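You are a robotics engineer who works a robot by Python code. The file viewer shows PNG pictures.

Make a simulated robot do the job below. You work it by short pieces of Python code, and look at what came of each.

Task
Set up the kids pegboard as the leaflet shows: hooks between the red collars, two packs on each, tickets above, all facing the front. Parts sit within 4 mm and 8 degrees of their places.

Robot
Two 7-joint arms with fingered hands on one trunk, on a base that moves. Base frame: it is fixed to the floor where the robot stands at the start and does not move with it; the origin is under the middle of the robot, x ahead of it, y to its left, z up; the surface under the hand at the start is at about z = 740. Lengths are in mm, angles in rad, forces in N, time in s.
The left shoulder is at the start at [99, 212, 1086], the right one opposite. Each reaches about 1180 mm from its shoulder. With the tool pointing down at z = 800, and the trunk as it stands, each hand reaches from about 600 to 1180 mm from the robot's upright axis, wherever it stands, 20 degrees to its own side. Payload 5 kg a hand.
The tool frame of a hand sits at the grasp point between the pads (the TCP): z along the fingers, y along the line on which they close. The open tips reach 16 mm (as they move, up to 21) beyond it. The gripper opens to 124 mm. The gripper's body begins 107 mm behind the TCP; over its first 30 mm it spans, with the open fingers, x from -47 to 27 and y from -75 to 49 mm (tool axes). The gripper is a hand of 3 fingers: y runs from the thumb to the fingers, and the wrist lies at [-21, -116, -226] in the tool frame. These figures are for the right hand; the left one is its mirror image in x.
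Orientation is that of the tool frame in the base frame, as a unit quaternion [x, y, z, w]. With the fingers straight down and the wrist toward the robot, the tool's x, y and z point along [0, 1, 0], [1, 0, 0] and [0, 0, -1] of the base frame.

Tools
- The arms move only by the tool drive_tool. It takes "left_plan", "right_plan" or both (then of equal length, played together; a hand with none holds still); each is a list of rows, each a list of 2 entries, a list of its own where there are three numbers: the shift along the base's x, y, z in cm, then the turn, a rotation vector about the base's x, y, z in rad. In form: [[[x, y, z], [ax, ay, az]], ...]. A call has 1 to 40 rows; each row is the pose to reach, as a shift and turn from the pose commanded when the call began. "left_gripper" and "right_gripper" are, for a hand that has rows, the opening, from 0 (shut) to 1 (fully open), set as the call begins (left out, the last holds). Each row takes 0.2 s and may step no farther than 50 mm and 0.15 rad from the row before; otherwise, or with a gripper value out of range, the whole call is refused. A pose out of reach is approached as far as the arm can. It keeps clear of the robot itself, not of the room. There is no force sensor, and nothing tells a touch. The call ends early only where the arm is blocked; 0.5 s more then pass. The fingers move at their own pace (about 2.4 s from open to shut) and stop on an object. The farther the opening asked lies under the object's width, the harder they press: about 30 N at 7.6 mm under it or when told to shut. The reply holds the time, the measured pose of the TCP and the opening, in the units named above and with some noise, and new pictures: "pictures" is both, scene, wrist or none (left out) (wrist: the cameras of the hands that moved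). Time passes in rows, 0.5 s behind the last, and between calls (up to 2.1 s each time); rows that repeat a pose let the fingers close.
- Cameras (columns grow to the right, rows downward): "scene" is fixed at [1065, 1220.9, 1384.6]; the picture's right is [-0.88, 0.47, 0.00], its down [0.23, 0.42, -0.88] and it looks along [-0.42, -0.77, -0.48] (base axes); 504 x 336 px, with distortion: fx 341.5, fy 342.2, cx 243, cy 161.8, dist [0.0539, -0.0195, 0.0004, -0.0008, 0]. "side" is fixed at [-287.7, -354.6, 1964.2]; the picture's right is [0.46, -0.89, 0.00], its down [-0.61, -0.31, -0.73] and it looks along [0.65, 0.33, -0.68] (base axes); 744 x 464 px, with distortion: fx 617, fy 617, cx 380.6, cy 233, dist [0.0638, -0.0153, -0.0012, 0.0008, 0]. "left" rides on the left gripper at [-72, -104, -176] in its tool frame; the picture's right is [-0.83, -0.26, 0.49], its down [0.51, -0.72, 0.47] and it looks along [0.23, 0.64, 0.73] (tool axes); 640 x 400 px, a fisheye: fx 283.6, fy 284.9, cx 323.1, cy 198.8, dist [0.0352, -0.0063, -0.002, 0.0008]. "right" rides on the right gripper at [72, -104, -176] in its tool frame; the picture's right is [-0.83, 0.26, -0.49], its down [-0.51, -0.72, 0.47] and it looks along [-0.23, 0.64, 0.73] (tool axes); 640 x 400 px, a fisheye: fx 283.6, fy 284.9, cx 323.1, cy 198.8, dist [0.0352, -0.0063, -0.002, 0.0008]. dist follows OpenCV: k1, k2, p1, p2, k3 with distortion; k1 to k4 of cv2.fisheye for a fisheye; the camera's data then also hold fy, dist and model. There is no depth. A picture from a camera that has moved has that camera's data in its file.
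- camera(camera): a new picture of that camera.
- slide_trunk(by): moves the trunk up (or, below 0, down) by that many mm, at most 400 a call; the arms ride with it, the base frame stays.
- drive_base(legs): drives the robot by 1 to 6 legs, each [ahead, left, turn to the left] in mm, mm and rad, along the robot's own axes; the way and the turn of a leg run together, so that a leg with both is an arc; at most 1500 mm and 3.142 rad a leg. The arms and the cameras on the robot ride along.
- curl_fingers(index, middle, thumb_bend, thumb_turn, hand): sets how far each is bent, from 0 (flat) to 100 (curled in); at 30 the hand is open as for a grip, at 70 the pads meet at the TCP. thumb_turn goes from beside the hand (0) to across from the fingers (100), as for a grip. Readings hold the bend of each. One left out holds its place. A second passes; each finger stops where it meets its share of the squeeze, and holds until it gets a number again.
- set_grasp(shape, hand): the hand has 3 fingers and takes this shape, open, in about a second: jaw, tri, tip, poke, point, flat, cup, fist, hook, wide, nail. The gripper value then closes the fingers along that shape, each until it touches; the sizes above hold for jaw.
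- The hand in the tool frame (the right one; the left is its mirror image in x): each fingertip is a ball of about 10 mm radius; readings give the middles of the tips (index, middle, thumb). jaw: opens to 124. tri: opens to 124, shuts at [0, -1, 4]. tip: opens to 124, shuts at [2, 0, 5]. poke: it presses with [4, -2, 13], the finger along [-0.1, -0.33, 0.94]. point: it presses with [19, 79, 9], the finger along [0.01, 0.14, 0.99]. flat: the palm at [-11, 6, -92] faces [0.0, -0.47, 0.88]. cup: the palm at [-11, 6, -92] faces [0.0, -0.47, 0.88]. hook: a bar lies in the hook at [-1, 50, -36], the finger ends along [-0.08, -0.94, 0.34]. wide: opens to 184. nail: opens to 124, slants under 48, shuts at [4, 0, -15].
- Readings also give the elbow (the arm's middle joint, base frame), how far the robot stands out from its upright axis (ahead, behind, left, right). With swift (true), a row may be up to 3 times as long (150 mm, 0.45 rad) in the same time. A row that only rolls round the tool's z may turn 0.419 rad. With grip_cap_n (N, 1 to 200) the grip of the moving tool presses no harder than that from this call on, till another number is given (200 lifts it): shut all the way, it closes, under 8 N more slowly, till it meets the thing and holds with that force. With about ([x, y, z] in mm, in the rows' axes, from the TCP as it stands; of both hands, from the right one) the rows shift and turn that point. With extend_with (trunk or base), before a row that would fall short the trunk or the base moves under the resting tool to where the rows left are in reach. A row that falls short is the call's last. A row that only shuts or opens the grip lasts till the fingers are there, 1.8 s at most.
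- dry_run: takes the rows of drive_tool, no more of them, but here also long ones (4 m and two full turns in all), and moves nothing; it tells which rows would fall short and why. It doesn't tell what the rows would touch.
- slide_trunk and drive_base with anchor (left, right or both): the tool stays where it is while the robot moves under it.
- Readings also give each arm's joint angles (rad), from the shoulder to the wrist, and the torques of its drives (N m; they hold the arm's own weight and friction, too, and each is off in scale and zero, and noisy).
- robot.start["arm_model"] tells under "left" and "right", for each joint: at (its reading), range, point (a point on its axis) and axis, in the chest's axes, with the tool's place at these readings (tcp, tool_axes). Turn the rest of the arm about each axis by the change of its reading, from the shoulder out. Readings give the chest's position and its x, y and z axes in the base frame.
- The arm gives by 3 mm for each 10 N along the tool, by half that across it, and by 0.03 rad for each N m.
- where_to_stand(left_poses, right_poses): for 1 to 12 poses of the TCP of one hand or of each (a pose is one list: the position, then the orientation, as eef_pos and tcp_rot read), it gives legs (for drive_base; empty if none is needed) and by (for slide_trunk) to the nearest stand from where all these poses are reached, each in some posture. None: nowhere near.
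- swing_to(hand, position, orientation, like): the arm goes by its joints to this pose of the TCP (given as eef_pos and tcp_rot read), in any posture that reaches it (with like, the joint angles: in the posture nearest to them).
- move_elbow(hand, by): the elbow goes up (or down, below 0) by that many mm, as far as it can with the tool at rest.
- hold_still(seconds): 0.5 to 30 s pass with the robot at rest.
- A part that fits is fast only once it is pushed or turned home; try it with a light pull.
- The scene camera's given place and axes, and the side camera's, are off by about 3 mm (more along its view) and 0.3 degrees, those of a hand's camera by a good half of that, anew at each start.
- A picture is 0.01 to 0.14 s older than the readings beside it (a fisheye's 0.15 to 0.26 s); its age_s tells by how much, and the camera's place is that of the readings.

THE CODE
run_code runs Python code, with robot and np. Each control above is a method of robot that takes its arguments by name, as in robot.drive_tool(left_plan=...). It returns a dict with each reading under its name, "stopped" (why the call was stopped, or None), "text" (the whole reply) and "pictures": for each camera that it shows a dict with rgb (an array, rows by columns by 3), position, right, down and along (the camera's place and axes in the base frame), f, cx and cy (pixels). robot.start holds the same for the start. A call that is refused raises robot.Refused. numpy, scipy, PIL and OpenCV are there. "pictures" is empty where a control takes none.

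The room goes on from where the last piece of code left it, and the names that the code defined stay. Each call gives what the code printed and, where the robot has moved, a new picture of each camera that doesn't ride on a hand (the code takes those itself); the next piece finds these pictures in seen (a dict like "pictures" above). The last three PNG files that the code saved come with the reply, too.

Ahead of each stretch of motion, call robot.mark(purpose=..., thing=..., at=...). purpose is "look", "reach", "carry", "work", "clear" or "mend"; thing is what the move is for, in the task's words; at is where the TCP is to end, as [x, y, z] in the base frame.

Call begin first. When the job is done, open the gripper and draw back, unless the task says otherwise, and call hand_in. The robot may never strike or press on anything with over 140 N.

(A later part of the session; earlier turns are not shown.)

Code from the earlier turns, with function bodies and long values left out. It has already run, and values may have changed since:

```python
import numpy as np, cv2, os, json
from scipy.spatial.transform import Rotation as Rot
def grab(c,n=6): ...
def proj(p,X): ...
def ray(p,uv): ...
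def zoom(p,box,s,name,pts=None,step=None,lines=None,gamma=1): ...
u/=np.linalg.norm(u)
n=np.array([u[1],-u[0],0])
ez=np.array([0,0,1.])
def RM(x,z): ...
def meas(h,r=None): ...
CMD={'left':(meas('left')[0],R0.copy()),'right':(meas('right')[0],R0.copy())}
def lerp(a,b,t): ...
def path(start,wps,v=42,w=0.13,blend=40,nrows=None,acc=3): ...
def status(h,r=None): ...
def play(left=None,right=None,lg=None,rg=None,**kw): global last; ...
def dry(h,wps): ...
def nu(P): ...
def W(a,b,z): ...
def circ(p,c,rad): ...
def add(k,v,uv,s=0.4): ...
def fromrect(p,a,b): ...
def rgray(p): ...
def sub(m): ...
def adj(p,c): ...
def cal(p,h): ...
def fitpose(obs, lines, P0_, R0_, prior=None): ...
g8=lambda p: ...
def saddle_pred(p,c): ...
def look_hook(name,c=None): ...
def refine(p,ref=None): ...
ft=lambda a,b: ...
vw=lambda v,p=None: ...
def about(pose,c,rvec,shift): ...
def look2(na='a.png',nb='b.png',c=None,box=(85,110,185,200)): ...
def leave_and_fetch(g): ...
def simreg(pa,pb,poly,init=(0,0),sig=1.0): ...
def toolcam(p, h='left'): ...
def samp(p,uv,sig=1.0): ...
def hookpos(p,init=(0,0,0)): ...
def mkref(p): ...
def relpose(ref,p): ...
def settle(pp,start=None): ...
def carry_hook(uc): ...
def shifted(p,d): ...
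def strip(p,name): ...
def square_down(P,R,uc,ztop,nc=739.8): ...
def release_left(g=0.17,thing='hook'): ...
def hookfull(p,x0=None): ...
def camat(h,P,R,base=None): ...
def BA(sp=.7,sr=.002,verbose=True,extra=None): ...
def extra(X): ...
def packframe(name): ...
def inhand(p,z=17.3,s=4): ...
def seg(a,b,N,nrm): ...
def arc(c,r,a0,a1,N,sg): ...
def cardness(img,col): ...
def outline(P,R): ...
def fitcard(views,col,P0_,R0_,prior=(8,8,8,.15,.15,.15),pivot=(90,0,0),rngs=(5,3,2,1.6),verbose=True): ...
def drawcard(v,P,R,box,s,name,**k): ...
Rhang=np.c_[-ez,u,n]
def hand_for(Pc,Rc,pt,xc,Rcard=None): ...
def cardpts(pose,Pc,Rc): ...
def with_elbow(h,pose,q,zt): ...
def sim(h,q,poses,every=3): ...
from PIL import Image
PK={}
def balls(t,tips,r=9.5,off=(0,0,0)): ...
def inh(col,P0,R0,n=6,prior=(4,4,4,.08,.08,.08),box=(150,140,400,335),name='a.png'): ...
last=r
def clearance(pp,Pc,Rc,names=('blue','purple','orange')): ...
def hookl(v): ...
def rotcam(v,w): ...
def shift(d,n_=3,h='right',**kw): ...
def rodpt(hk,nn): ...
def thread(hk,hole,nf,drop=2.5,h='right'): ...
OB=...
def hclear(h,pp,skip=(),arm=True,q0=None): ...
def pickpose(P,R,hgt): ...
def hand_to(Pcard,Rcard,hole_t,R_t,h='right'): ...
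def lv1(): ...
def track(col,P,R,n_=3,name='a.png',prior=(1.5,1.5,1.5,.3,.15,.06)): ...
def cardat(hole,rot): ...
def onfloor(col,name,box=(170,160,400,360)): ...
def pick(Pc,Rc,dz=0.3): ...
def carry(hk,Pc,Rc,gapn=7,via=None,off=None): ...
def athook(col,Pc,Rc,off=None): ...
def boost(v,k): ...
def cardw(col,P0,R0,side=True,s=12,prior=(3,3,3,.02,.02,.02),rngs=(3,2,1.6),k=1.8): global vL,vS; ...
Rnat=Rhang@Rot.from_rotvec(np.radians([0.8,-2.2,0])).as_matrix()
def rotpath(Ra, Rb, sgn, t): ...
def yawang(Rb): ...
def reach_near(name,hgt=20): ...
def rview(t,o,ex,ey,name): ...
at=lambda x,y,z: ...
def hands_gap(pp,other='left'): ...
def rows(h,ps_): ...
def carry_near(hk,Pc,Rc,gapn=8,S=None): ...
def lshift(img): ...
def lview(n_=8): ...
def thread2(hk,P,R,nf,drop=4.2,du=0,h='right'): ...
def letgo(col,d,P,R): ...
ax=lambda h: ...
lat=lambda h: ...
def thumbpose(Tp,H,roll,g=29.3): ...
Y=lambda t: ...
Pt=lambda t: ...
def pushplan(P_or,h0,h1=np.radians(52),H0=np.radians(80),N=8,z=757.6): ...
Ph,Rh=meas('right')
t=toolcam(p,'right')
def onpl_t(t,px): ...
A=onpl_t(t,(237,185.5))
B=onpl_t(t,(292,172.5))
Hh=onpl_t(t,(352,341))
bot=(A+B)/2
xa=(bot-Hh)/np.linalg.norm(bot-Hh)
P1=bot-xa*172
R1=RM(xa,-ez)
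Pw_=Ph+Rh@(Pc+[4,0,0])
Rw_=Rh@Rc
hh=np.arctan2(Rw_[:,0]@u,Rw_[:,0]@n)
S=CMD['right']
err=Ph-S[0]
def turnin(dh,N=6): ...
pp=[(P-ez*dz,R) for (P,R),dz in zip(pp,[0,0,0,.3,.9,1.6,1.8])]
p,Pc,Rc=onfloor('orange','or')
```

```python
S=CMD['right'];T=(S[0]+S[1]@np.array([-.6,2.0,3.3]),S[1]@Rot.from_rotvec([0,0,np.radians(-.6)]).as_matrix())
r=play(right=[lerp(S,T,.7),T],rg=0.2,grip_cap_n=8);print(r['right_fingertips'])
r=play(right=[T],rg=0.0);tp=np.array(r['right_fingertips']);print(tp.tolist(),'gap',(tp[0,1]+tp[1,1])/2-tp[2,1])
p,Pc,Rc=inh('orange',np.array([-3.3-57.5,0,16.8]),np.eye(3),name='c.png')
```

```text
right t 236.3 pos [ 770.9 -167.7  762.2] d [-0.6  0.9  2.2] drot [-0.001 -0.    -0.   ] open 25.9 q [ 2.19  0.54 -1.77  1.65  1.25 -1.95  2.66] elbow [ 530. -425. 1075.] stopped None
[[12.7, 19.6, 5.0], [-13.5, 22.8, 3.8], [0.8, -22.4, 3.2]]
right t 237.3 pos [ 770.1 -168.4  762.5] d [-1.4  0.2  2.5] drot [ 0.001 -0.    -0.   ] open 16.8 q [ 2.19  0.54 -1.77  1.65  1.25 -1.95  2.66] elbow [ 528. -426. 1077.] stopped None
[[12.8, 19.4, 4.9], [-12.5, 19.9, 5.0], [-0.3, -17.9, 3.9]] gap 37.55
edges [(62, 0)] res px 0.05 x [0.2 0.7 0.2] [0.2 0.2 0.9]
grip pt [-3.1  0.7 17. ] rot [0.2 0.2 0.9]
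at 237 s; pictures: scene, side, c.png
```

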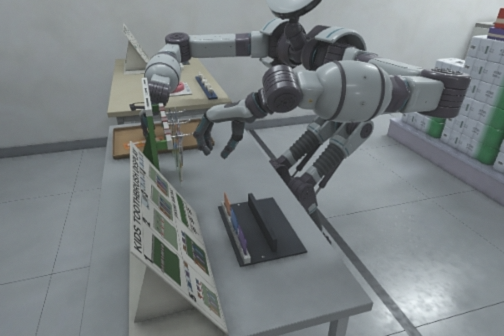

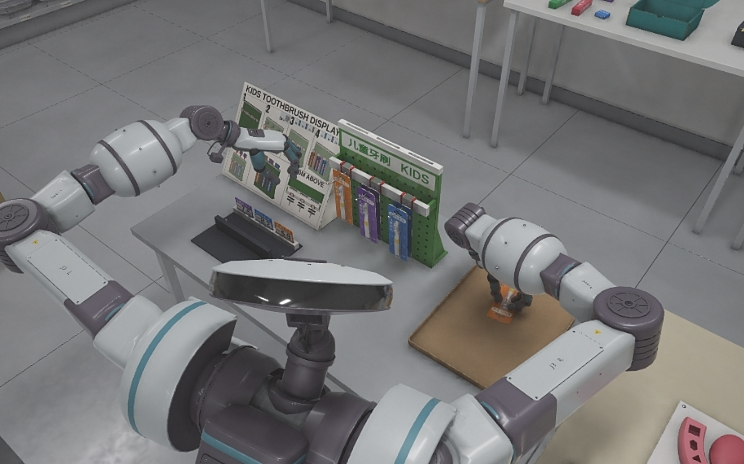

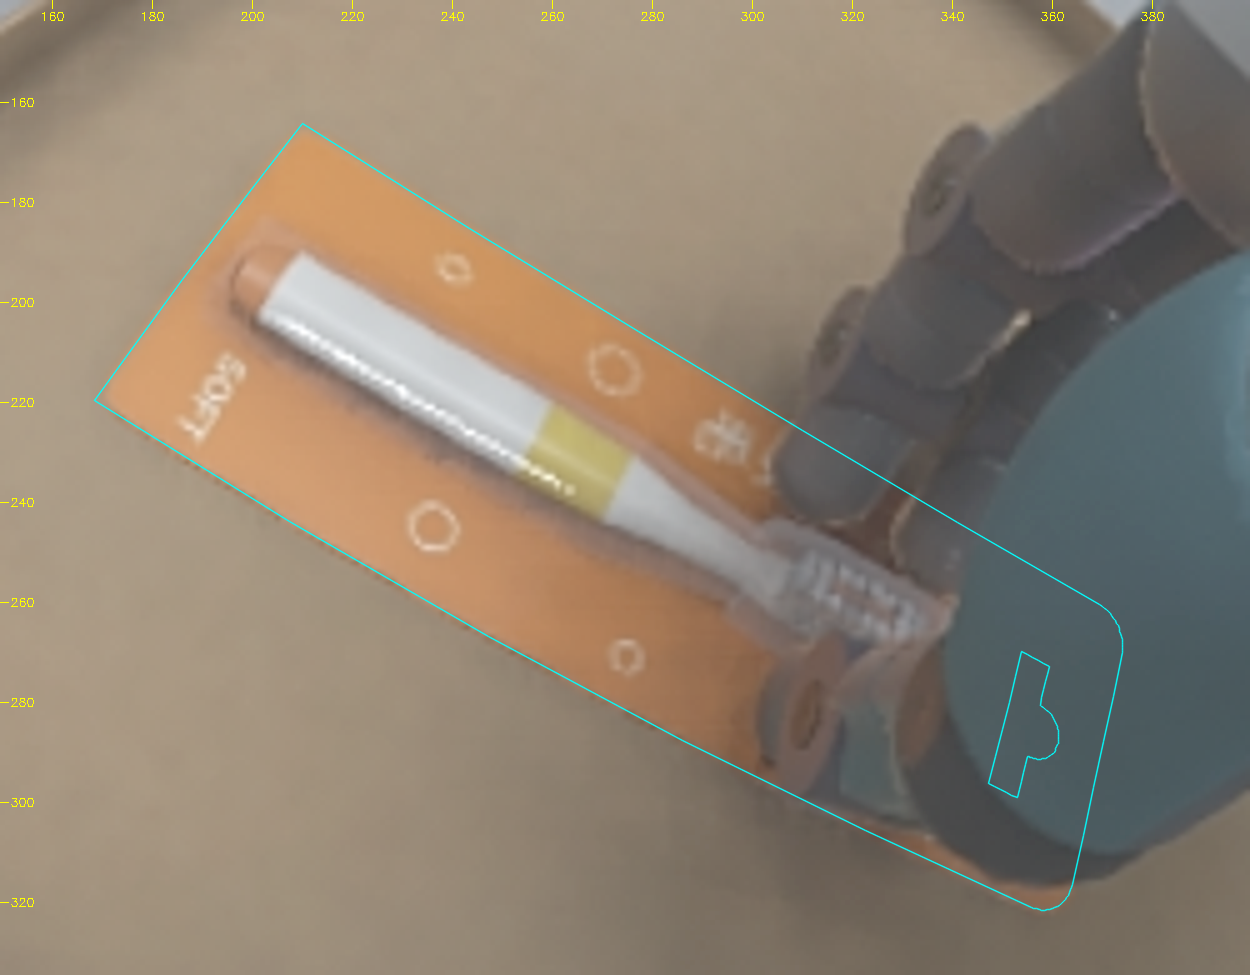

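```python
S=CMD['right'];L1=(S[0]+ez*18,S[1])
pp,pre=carry_near('orange',Pc,Rc,gapn=8,S=L1)
print(len(pp),hclear('right',pp),clearance(pp,Pc,Rc),hands_gap(pp))
for p_ in pp: 
    P=p_[0]+p_[1]@Pc;R=p_[1]@Rc
    print(nu(p_[0]),'top',nu(P),'bot',nu(P+R[:,0]*172),'cam',nu(p_[0]+p_[1]@[72,-104,-176]))
r=dry('right',[L1]+pp)
```

```text
35 ({'board': (37, 3, 'hand'), 'rail': (28, 4, 'hand'), 'table': (36, 0, 'hand'), 'hook orange': (19, 33, 'hand'), 'tray': (13, 0, 'hand')}, array([ 2.56436644, -0.23455999, -2.16521077,  1.80919459,  0.13797726,
       -1.44979179,  0.69539698])) (np.float64(7.6), np.float64(774.4)) 31
[789.5  -2.3 791.7] top [730.3 -15.6 774.5] bot [898.6  19.7 775.2] cam [836.7 115.8 967.2]
[ 7.839e+02 -2.000e-01  8.006e+02] top [726.  -18.2 783.5] bot [890.9  30.6 783.8] cam [821.6 121.8 975.7]
[775.6   3.1 804.7] top [720.3 -22.  787.7] bot [878.   46.7 787.5] cam [798.5 129.4 979.3]
[767.3   6.3 807.4] top [715.5 -25.3 790.7] bot [863.6  62.1 789.9] cam [774.9 135.  981.6]
[759.    9.6 810.2] top [711.4 -28.3 793.7] bot [847.7  76.7 792.2] cam [751.1 138.8 984. ]
[750.7  12.8 812.9] top [708.1 -30.6 796.7] bot [830.5  90.2 794.6] cam [727.4 140.7 986.3]
[742.4  16.1 815.7] top [705.4 -32.3 799.7] bot [812.1 102.6 796.9] cam [704.  140.8 988.7]
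[734.1  19.4 818.4] top [703.2 -33.3 802.6] bot [792.6 113.6 799.2] cam [681.1 139.  991.2]
[725.8  22.8 821.2] top [701.6 -33.3 805.7] bot [772.3 123.4 801.5] cam [658.8 135.8 993.6]
[717.5  26.7 824.2] top [700.3 -32.1 809.1] bot [751.3 132.1 803.7] cam [637.  132.  995.7]
[709.1  31.1 827.3] top [699.2 -29.5 812.9] bot [729.9 139.6 805.7] cam [615.8 127.7 997.5]
[700.7  36.2 830.7] top [698.3 -25.3 817.2] bot [708.3 146.1 807.4] cam [595.2 123.3 998.8]
[692.2  41.9 834.3] top [697.4 -19.7 822. ] bot [686.8 151.5 808.9] cam [575.3 118.8 999.8]
[683.8  48.4 838.1] top [696.5 -12.4 827.4] bot [665.8 155.9 809.9] cam [ 556.1  114.6 1000.2]
[675.4  55.8 842.2] top [695.3  -3.4 833.5] bot [645.5 159.6 810.5] cam [ 537.4  110.9 1000. ]
[667.   64.  846.5] top [693.9   7.3 840.4] bot [626.3 162.7 810.6] cam [519.4 107.8 999.1]
[658.8  73.3 851.2] top [692.   19.8 848.2] bot [608.6 165.3 810.2] cam [502.1 105.7 997.4]
[650.8  83.6 856.2] top [689.5  33.9 856.8] bot [592.9 168.  809.2] cam [485.3 104.7 994.6]
[643.   95.  861.4] top [686.5  49.6 866.3] bot [579.4 170.8 807.7] cam [469.3 105.  990.7]
[635.5 107.2 866.9] top [682.7  66.6 876.5] bot [568.3 173.8 805.9] cam [454.3 106.1 985.8]
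[628.1 120.1 872.4] top [678.3  84.8 886.7] bot [558.8 177.  804.4] cam [440.9 107.  980.8]
[621.  134.7 878. ] top [673.2 104.9 897.1] bot [551.3 181.6 803. ] cam [429.2 108.8 975.5]
[614.3 151.2 883.7] top [667.5 127.3 907.7] bot [546.  188.1 802.1] cam [419.2 112.3 969.8]
[608.1 170.6 889.5] top [661.1 152.5 918.3] bot [543.2 197.6 801.5] cam [411.1 118.5 963.5]
[602.8 194.2 895.4] top [654.5 181.8 929.3] bot [543.6 212.3 801.4] cam [404.9 129.4 955.8]
[599.2 224.9 901.5] top [648.  217.1 940.5] bot [548.4 235.7 801.6] cam [401.  148.9 945.4]
[599.  264.8 907.1] top [643.5 259.4 951.4] bot [559.3 272.2 802. ] cam [399.9 182.3 930.2]
[599.9 305.7 912.3] top [639.3 301.8 961.3] bot [571.9 311.1 803.4] cam [401.6 218.3 914.4]
[600.7 346.6 917.5] top [634.6 344.2 970.6] bot [584.8 350.3 806.1] cam [405.7 254.  898.7]
[601.6 387.5 922.7] top [629.4 386.5 979.3] bot [598.  389.8 810.2] cam [412.2 289.7 883.7]
[602.9 428.4 927.9] top [624.4 428.6 987.2] bot [611.6 429.6 815.7] cam [421.4 325.4 869.5]
[615.  456.1 931.3] top [632.5 456.9 991.8] bot [631.1 457.  819.8] cam [438.9 350.7 861.5]
[630.8 469.3 932.7] top [646.8 470.1 993.6] bot [649.5 470.1 821.7] cam [456.5 363.7 858.9]
[638.1 475.  933.3] top [653.5 475.8 994.4] bot [657.8 475.8 822.5] cam [464.5 369.4 857.8]
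[638.9 475.6 933.4] top [654.3 476.4 994.5] bot [658.8 476.4 822.6] cam [465.4 370.  857.7]
every row is in reach
right fingertips at the last pose, as now bent (base frame): [[733.0, 349.0, 920.0], [733.0, 348.0, 945.0], [724.0, 312.0, 934.0]]
at 237 s; pictures: scene, side
```

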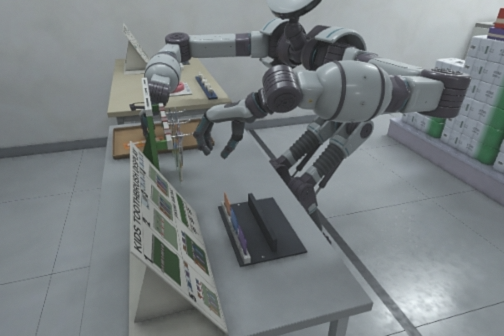

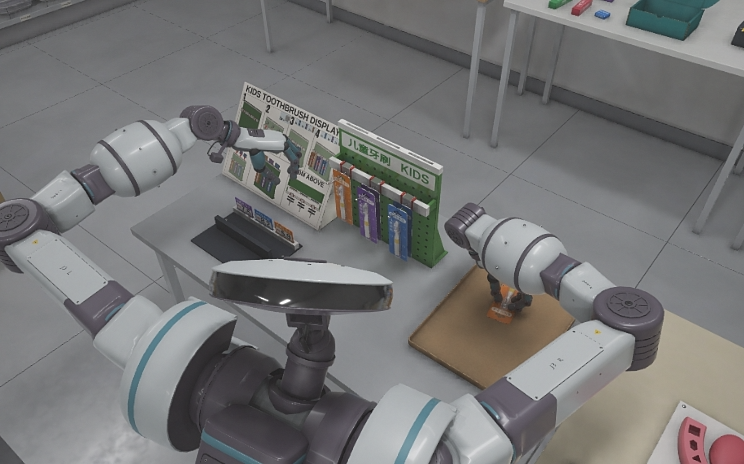

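```python
robot.mark(purpose='carry',thing='orange pack',at=[float(v) for v in (pre[0]+n*42-ez*10).round()])
r=play(right=[lerp(S,L1,.35),L1]);tp=np.array(r['right_fingertips']);gap=(tp[0,1]+tp[1,1])/2-tp[2,1];print(tp.tolist(),gap)
p,Pc2,Rc2=inh('orange',Pc,Rc,name='c.png',n=3)
g=Pc2+Rc2@[57.5,0,0];ok=31.5<gap<37 and abs(g[2]-17)<2.5 and np.linalg.norm(Rot.from_matrix(Rc2).as_rotvec())<.06
print(ok)
if ok:
    pp,pre=carry_near('orange',Pc2,Rc2,gapn=8,S=L1)
    r=play(right=pp);print(r['right_fingertips'])
    Pc,Rc,Pw11,Rw11=athook('orange',Pc2,Rc2)
```

```text
right t 238.2 pos [ 770.8 -170.1  778.8] d [-0.7 -1.5  0.8] drot [-0.003  0.002  0.002] open 15.3 q [ 2.26  0.53 -1.82  1.66  1.31 -1.93  2.66] elbow [ 528. -427. 1101.] stopped None
[[11.5, 18.2, 4.3], [-13.1, 19.2, 5.0], [-0.6, -15.2, 3.2]] 33.9
edges [(63, 0)] res px 0.07 x [-0.8  0.2 -1.2] [ 0.7 -0.7  1.5]
grip pt [-3.9  0.9 15.9] rot [ 0.9 -0.5  2.4]
True
right t 245.6 pos [724.9 329.3 933.5] d [-0.8 -0.5  0.7] drot [ 0.001 -0.001  0.005] open 15.0 q [ 2.21 -0.05 -1.85  1.82 -0.09 -1.43  0.23] elbow [ 578. -156. 1076.] stopped None
[[11.5, 18.2, 4.3], [-13.9, 18.9, 3.9], [-0.6, -15.2, 3.4]]
edges [(39, 0)] res px 0.14 x [0.7 0.4 1.8] [ 2.5 -0.1 -1. ]
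grip pt [-3.3  1.3 17.6] rot [ 3.4 -0.5  1.4]
edges [(107, 26), (87, 24)] res px 0.24 x [0.6 0.8 0.3] [-3.6 -0.1 -0.2]
hole [655.4 477.4 973.4] bottom [660.1 474.4 817.8] rot [-1.4 -1.7 -1.1]
true-read [-0.3  0.4 -4.8]
at 246 s; pictures: scene, side, c.png, a.png, b.png
```

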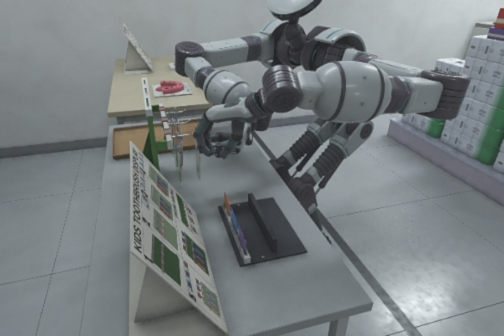

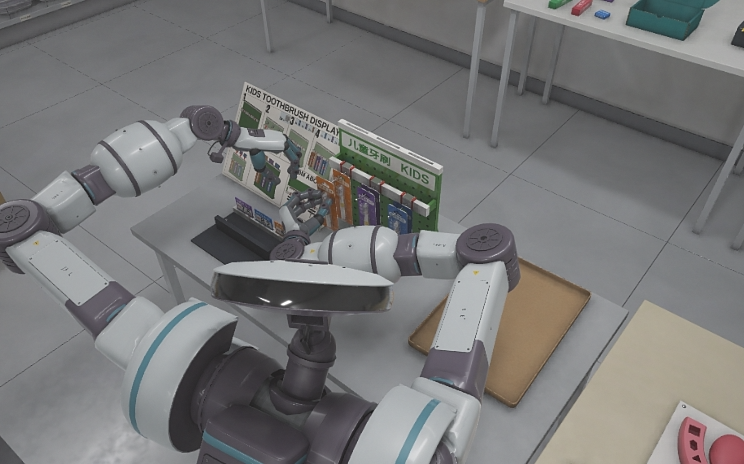

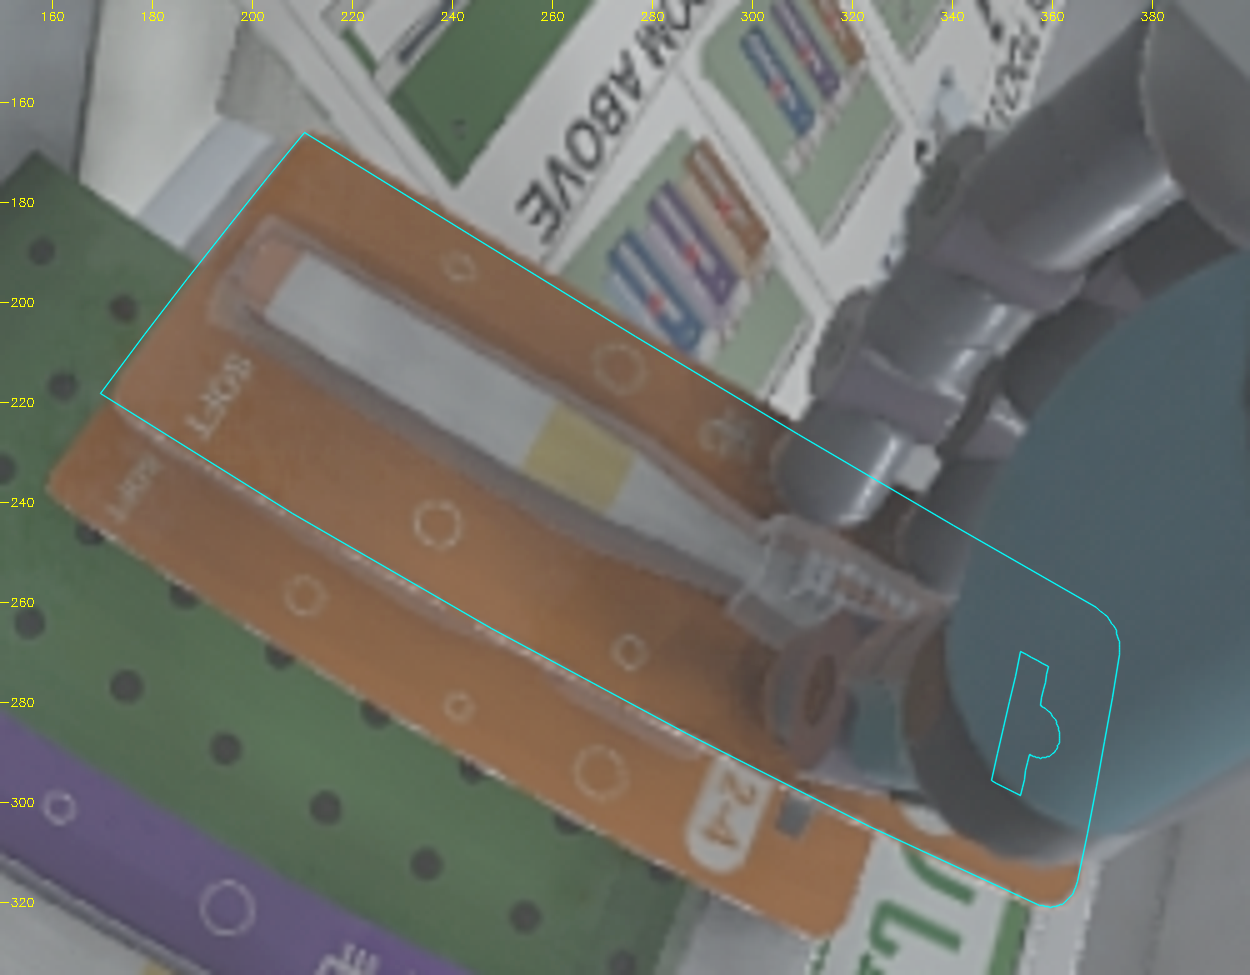

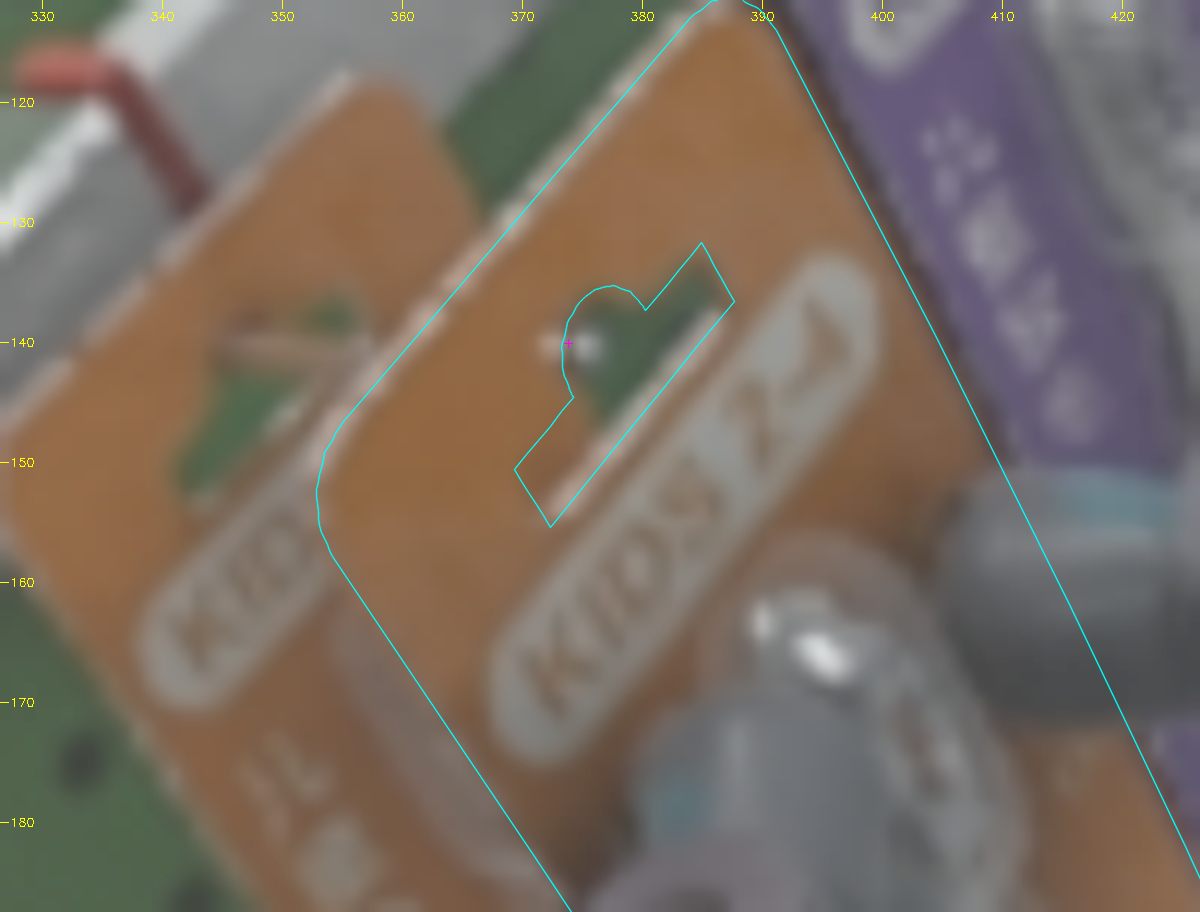

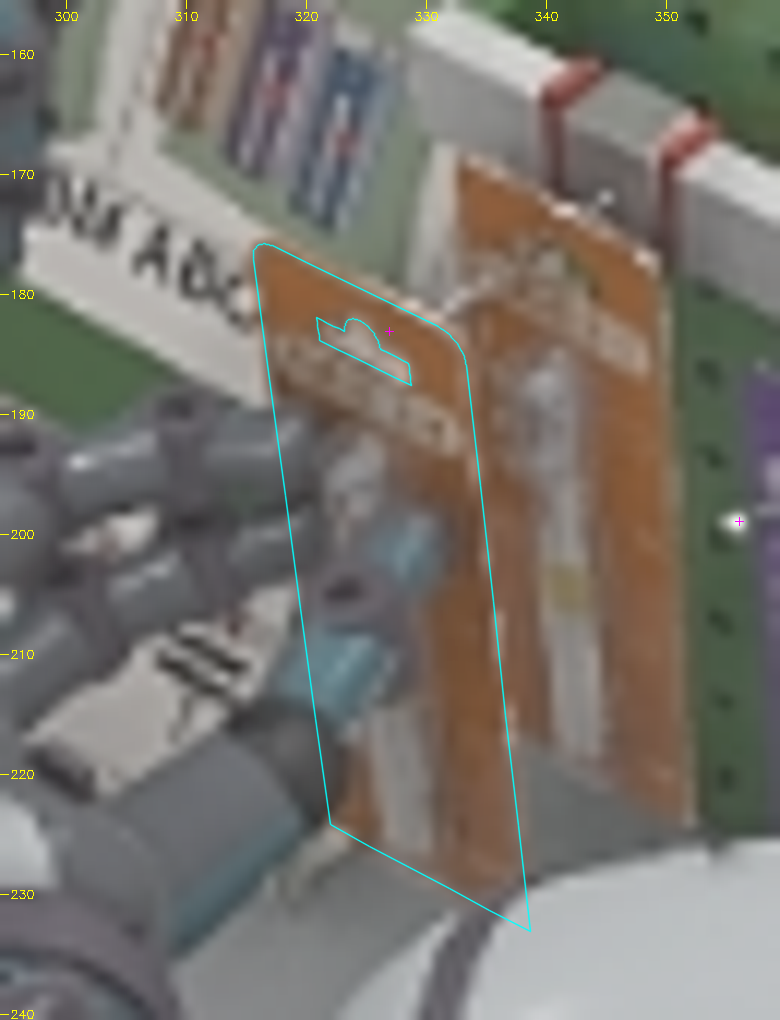

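```python
pp,(Pf,Rf)=thread2('orange',Pw11,Rw11,694.5,drop=4.8,du=0)
for p_ in pp: print(nu(p_[0]))
print(hands_gap(pp))
r=play(right=pp+[pp[-1]])
Pw11,Rw11=cardw('orange',Pf,Rf,prior=(3,3,3,.03,.03,.03),rngs=(4,3,2,1.6))
```

```text
[641.6 473.9 933.4]
[645.4 474.1 933.4]
[649.9 474.3 932.3]
[655.5 474.5 928.8]
[661.8 474.7 925.7]
[670.6 474.8 925.1]
[676.9 474.8 924.4]
[679.4 474.8 921.6]
17
right t 247.5 pos [763.6 320.5 920.6] d [-0.5 -0.6 -1. ] drot [-0.002 -0.005 -0.003] open 15.0 q [ 2.07 -0.01 -1.77  1.74 -0.21 -1.38  0.14] elbow [ 566. -170. 1014.] stopped None
edges [(108, 27), (94, 19)] res px 0.18 x [-0.6  0.2 -0.5] [ 0.1 -1.1 -0.4]
hole [693.2 476.1 962.9] bottom [702.1 474.9 807.4] rot [ 0.9 -3.3 -0.4]
at 248 s; pictures: scene, side, a.png, b.png
```

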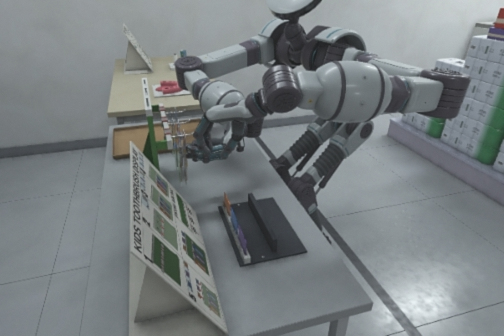

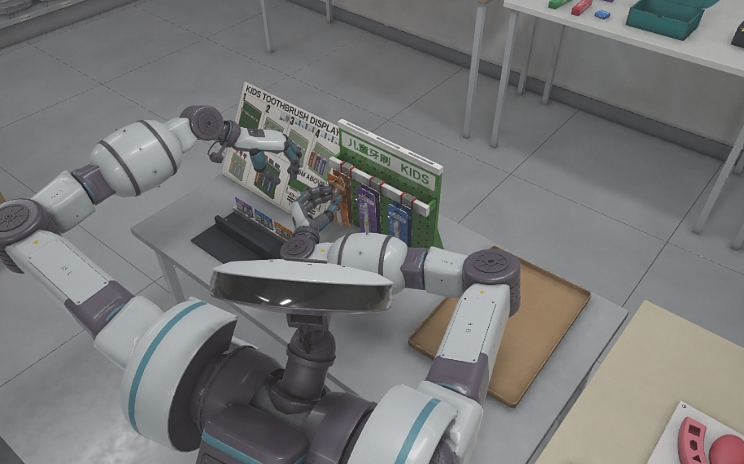

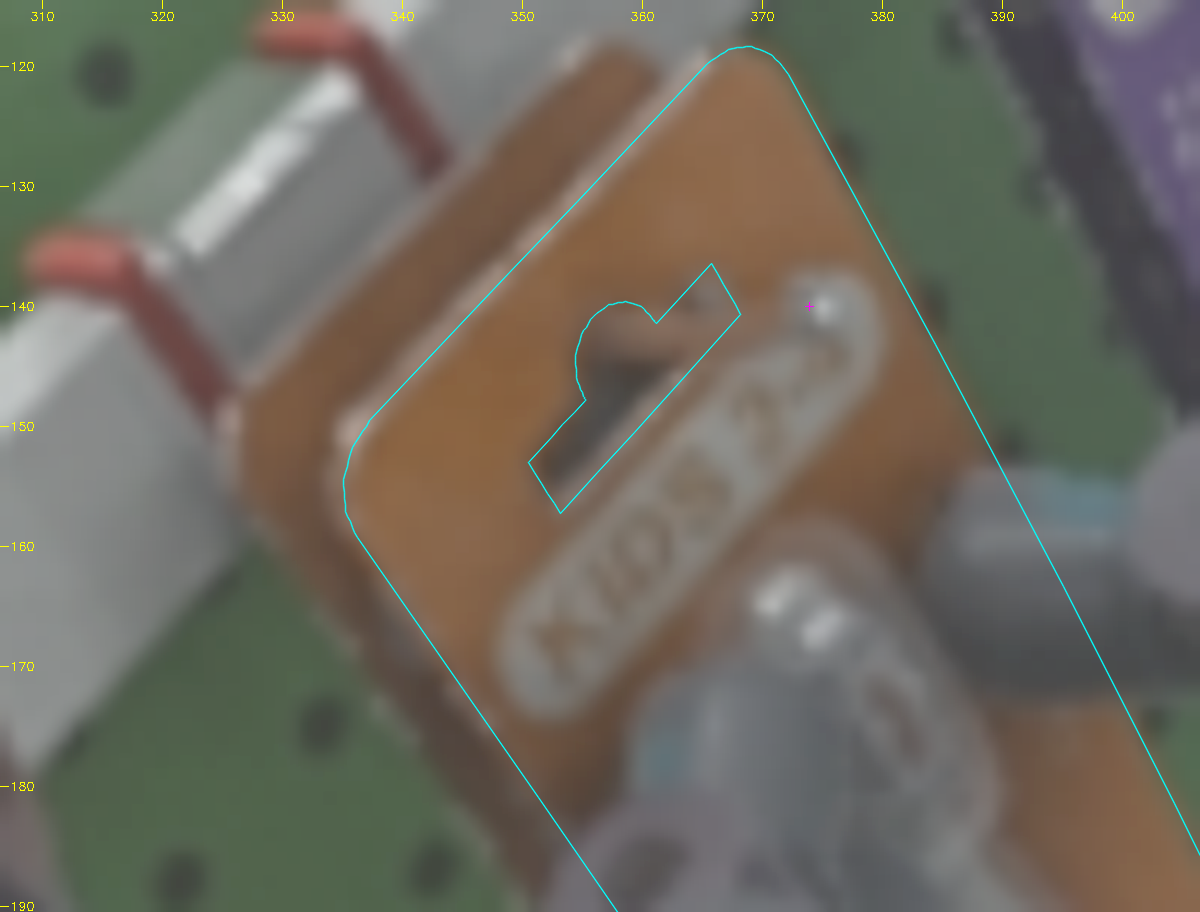

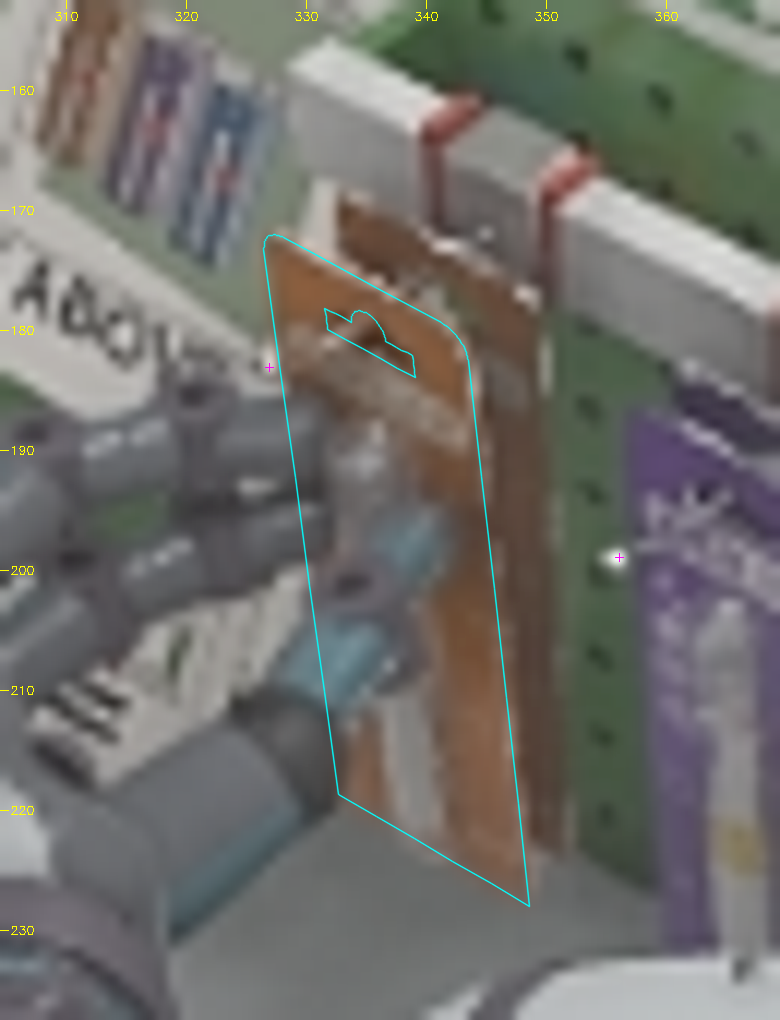

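```python
PO2,RO2=letgo('orange',W(1.2,0,-1.0),Pw11,Rw11)
OB['packs orange']=((678,722),(444,506),(805,980))
```

```text
right t 248.2 pos [764.4 319.6 919.6] d [-0.9 -1.3 -1. ] drot [-0.002 -0.005 -0.003] open 15.0 q [ 2.07 -0.01 -1.77  1.74 -0.21 -1.37  0.14] elbow [ 569. -170. 1016.] stopped None
right t 249.7 pos [764.1 319.8 920.8] d [-1.2 -1.1  0.2] drot [-0.002 -0.005 -0.003] open 31.0 q [ 2.07 -0.01 -1.77  1.74 -0.21 -1.37  0.14] elbow [ 569. -172. 1018.] stopped None
edges [(104, 29), (98, 18)] res px 0.2 x [-1.2 -0.2 -0.8] [1.7 0.8 0.6]
hole [694.  475.5 963.1] bottom [701.  476.  807.5] rot [ 2.6 -2.6  0.2]
at 250 s; pictures: scene, side, a.png, b.png
```

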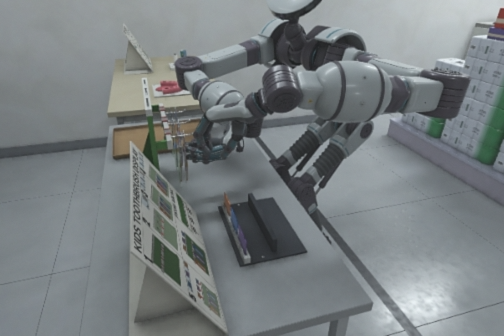

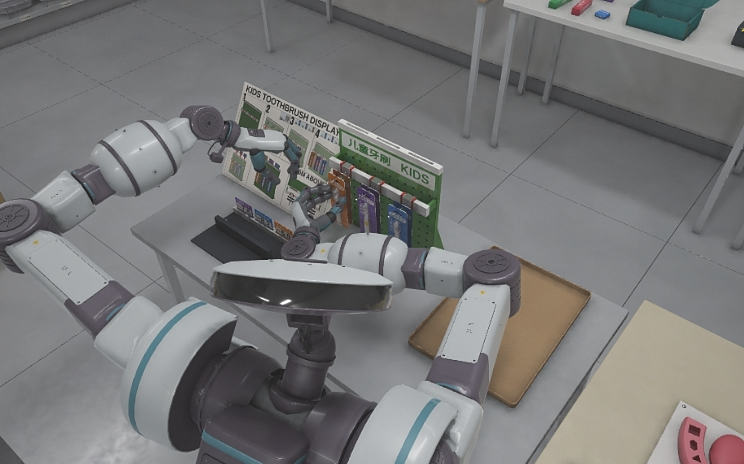

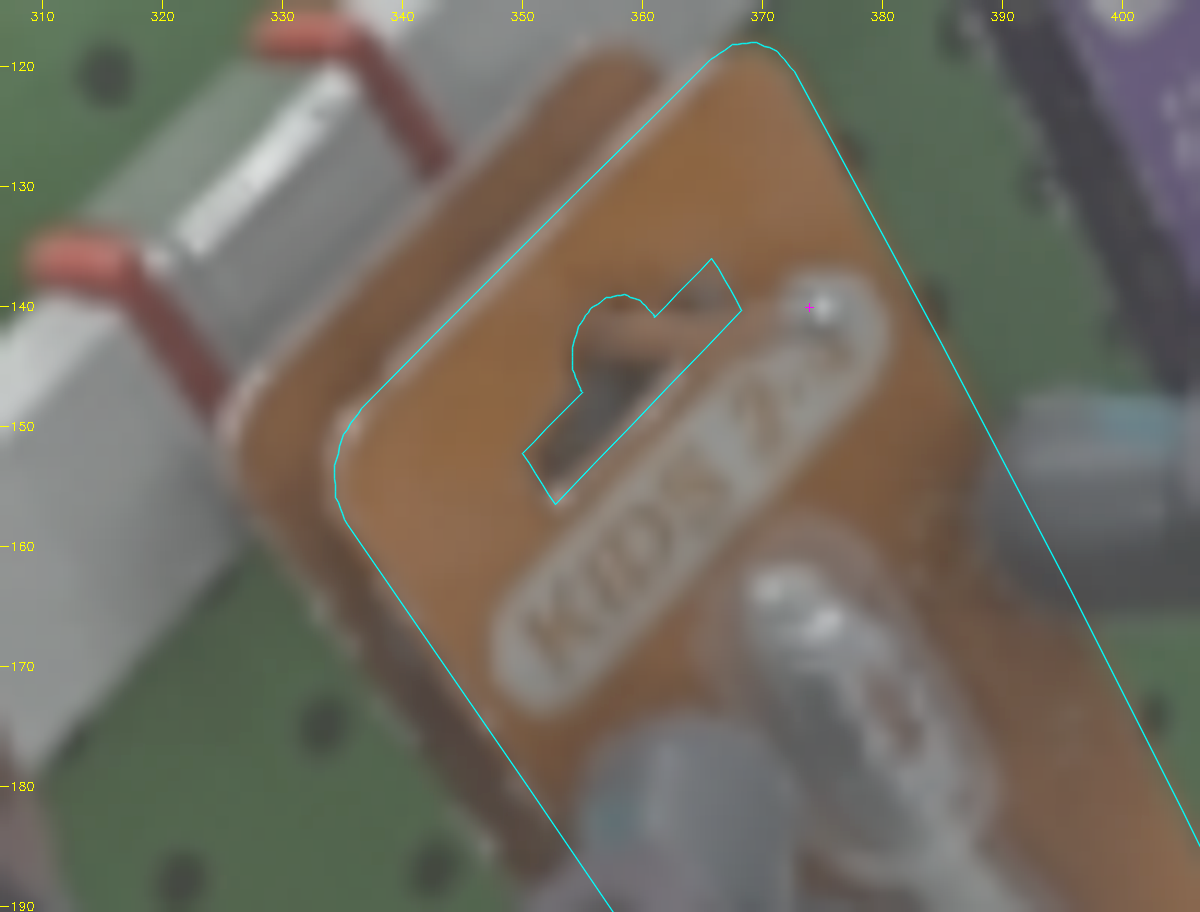

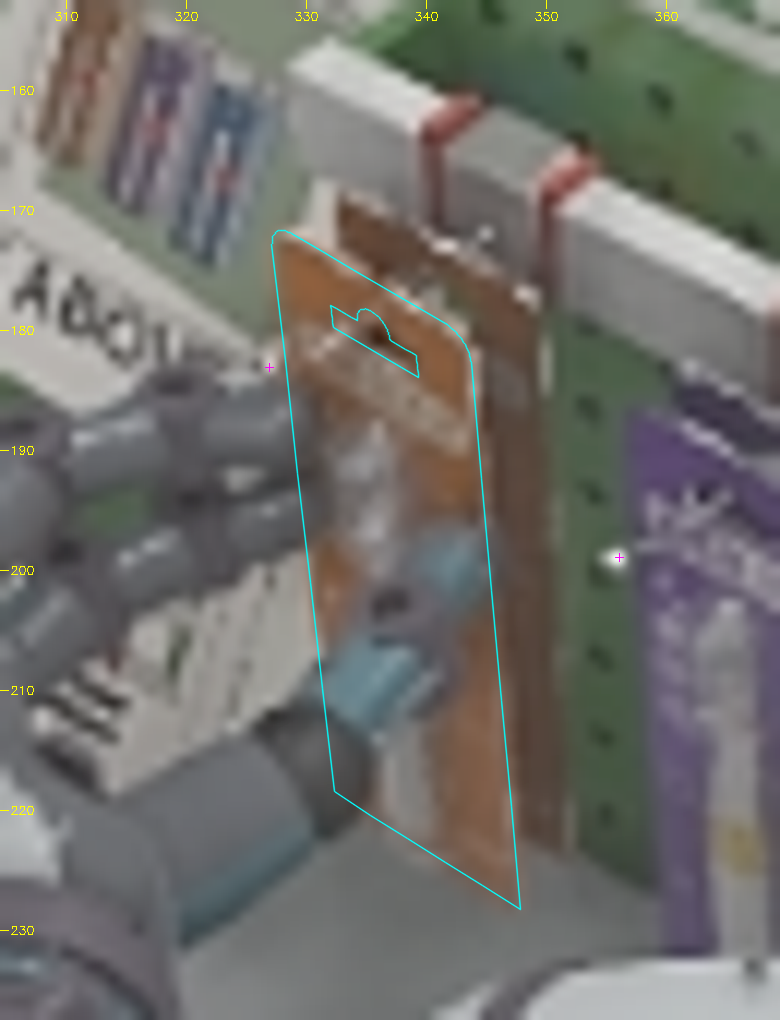

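```python
vL=lview(12);vS=cal(grab('side',12),'side')
for col,nn in [('orange',694.5),('purple',697.5),('blue',695.8)]:
    h_=rodpt(col,nn);print(col,'rod',nu(h_))
    h_[2]=961.8
    P0=h_-Rnat[:,0]*16.3
    for views in ([vL,vS],[vL]):
        P,R=fitcard([boost(v,1.8) for v in views],col,P0,Rnat,prior=(.3,.3,3,.1,.005,.005),pivot=(16.3,0,0),rngs=(3,2,1.6))
        print('   hole',nu(P+R[:,0]*16.3),'rot',np.degrees(Rot.from_matrix(Rhang.T@R).as_rotvec()).round(1))
zoom(vL,(300,10,480,200),6,'a.png',gamma=.7)
```

```text
orange rod [694.5 475.6 967.2]
edges [(104, 29), (98, 19)] res px 0.21 x [-1.2 -0.  -0.4] [ 1.7 -0.3  0.1]
   hole [694.1 475.5 963. ] rot [ 2.5 -2.5  0.2]
edges [(105, 29)] res px 0.18 x [ 0.2 -0.9  1.4] [ 2.9 -2.4 -1.2]
   hole [695.9 474.7 961.7] rot [ 3.7 -4.6 -1.1]
purple rod [697.5 377.  967.1]
edges [(94, 17), (107, 18)] res px 0.18 x [-0.6  1.5  0.5] [ 1.2 -0.3 -0.7]
   hole [698.  378.5 962.4] rot [ 2.  -2.5 -0.7]
edges [(93, 16)] res px 0.23 x [0.3 0.1 2. ] [ 1.6 -0.  -0.5]
   hole [699.5 377.1 961.6] rot [ 2.4 -2.2 -0.4]
blue rod [695.8 274.7 967.2]
edges [(135, 22), (95, 21)] res px 0.18 x [0.  0.4 0.1] [-0.3 -0.1 -0.2]
   hole [695.9 275.1 961.8] rot [ 0.5 -2.3 -0.2]
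edges [(137, 22)] res px 0.16 x [ 0.2 -0.   0.4] [-0.2 -0.1 -0.1]
   hole [696.3 274.6 961.6] rot [ 0.6 -2.3 -0.1]
at 250 s; pictures: a.png
```

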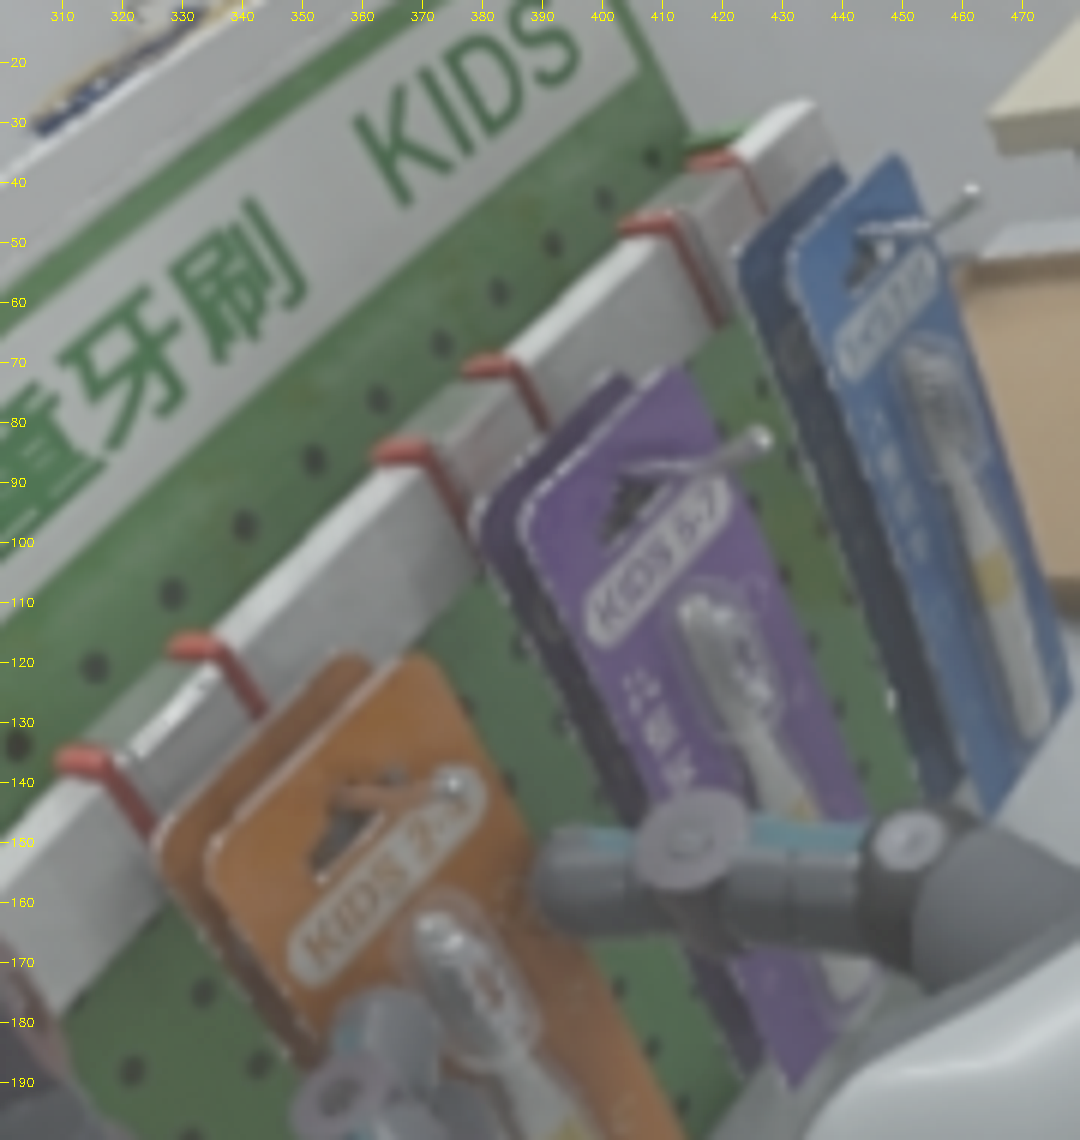

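```python
vL=lview(24);vS=cal(grab('side',24),'side')
from scipy.ndimage import map_coordinates,gaussian_filter
def samp(v,X):
    uv=proj(v,X.reshape(-1,3));im=v['rgb'].astype(float)
    return np.stack([map_coordinates(im[...,c],[uv[:,1],uv[:,0]],order=3,mode='nearest') for c in range(3)],-1).reshape(X.shape[:-1]+(3,))
def topview(v,z,nr=(670,760),ur=(230,520),s=4):
    N_,U_=np.meshgrid(np.arange(nr[1],nr[0],-1/s),np.arange(ur[1],ur[0],-1/s),indexing='ij')
    X=N_[...,None]*n+U_[...,None]*u+z*ez
    im=np.clip(samp(v,X),0,255);im=(255*(im/255)**.7).astype(np.uint8);I=Image.fromarray(im);d=ImageDraw.Draw(I)
    for nn in range(nr[0],nr[1],10): d.text((2,(nr[1]-nn)*s-5),str(nn),fill=(255,255,0))
    return I,d
from PIL import ImageDraw
ims=[]
for v in (vL,vS):
    I,d=topview(v,978.1)
    for nn in (696.1-.6,714.2-.6):
        for uu in (275,377,476):
            for e in(-1,1): d.line([((520-uu-e*31)*4,(760-nn)*4),((520-uu-e*40)*4,(760-nn)*4)],fill=(0,255,255))
    ims.append(np.array(I))
Image.fromarray(np.vstack(ims)).save('a.png')
```

```text
at 250 s; pictures: a.png
```

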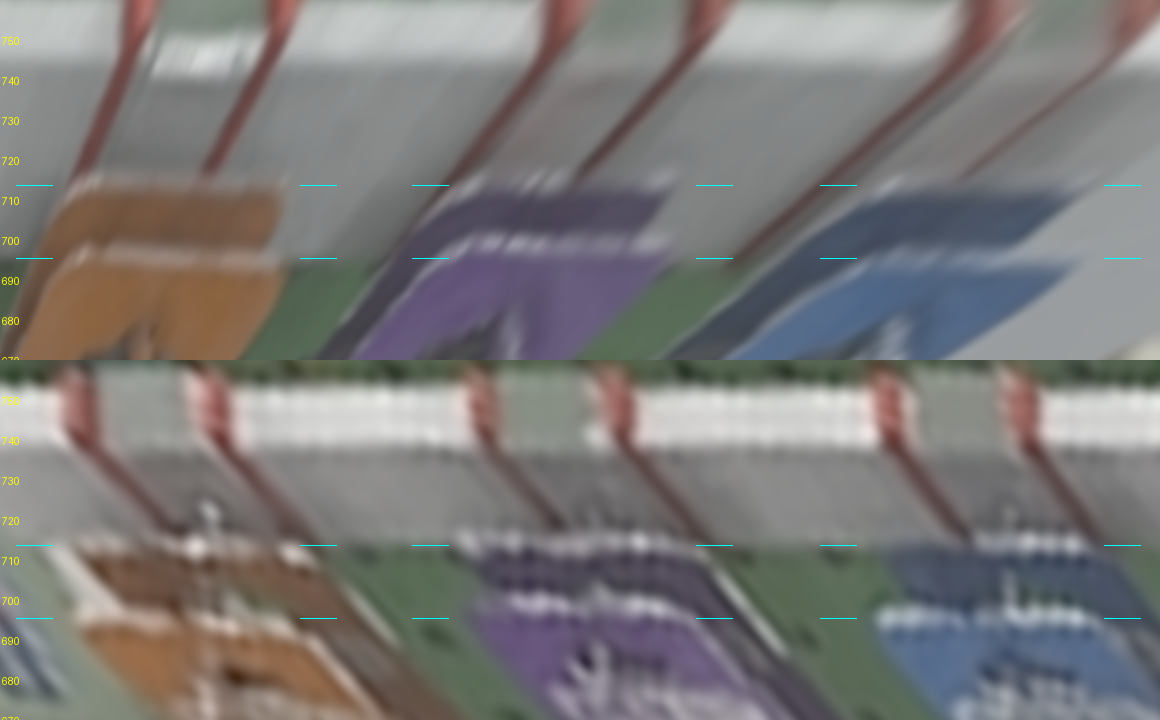

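```python
pR=grab('right',16);t=toolcam(pR,'right');Ph,Rh=meas('right')
Image.fromarray(pR['rgb'].astype(np.uint8)).resize((1280,800),Image.BICUBIC).save('a.png')
res={}
for col,nn in [('purple',698.0),('blue',695.8)]:
    h_=rodpt(col,nn);h_[2]=961.8;P0=h_-Rnat[:,0]*16.3
    Pc0=Rh.T@(P0-Ph)-[4,0,0];Rc0=Rh.T@Rnat
    Pc1,Rc1=fitcard([boost(t,1.8)],col,Pc0,Rc0,prior=(4,4,4,.05,.03,.03),pivot=(86,0,0),rngs=(4,3,2,1.6))
    P=Ph+Rh@(Pc1+[4,0,0]);R=Rh@Rc1;res[col]=(Pc1,Rc1)
    print(col,'hole',nu(P+R[:,0]*16.3),'mid',nu(P+R[:,0]*86),'bottom',nu(P+R[:,0]*172),'rot',np.degrees(Rot.from_matrix(Rhang.T@R).as_rotvec()).round(1))
zoom(t,(90,180,350,400),5,'b.png',lines=[proj(t,L) for c in res for L in outline(*res[c])],gamma=.7)
```

```text
edges [(94, 14)] res px 0.1 x [-1.4 -0.3 -0.6] [ 0.7  0.  -0.5]
purple hole [697.4 377.3 963.2] mid [700.  376.7 893.5] bottom [703.2 375.9 807.6] rot [ 1.5 -2.2 -0.5]
edges [(0, 0)] res px 0.0 x [0. 0. 0.] [0. 0. 0.]
blue hole [695.8 274.7 961.8] mid [698.5 274.6 892.2] bottom [701.8 274.6 806.2] rot [ 0.8 -2.2  0. ]
at 250 s; pictures: a.png, b.png
```

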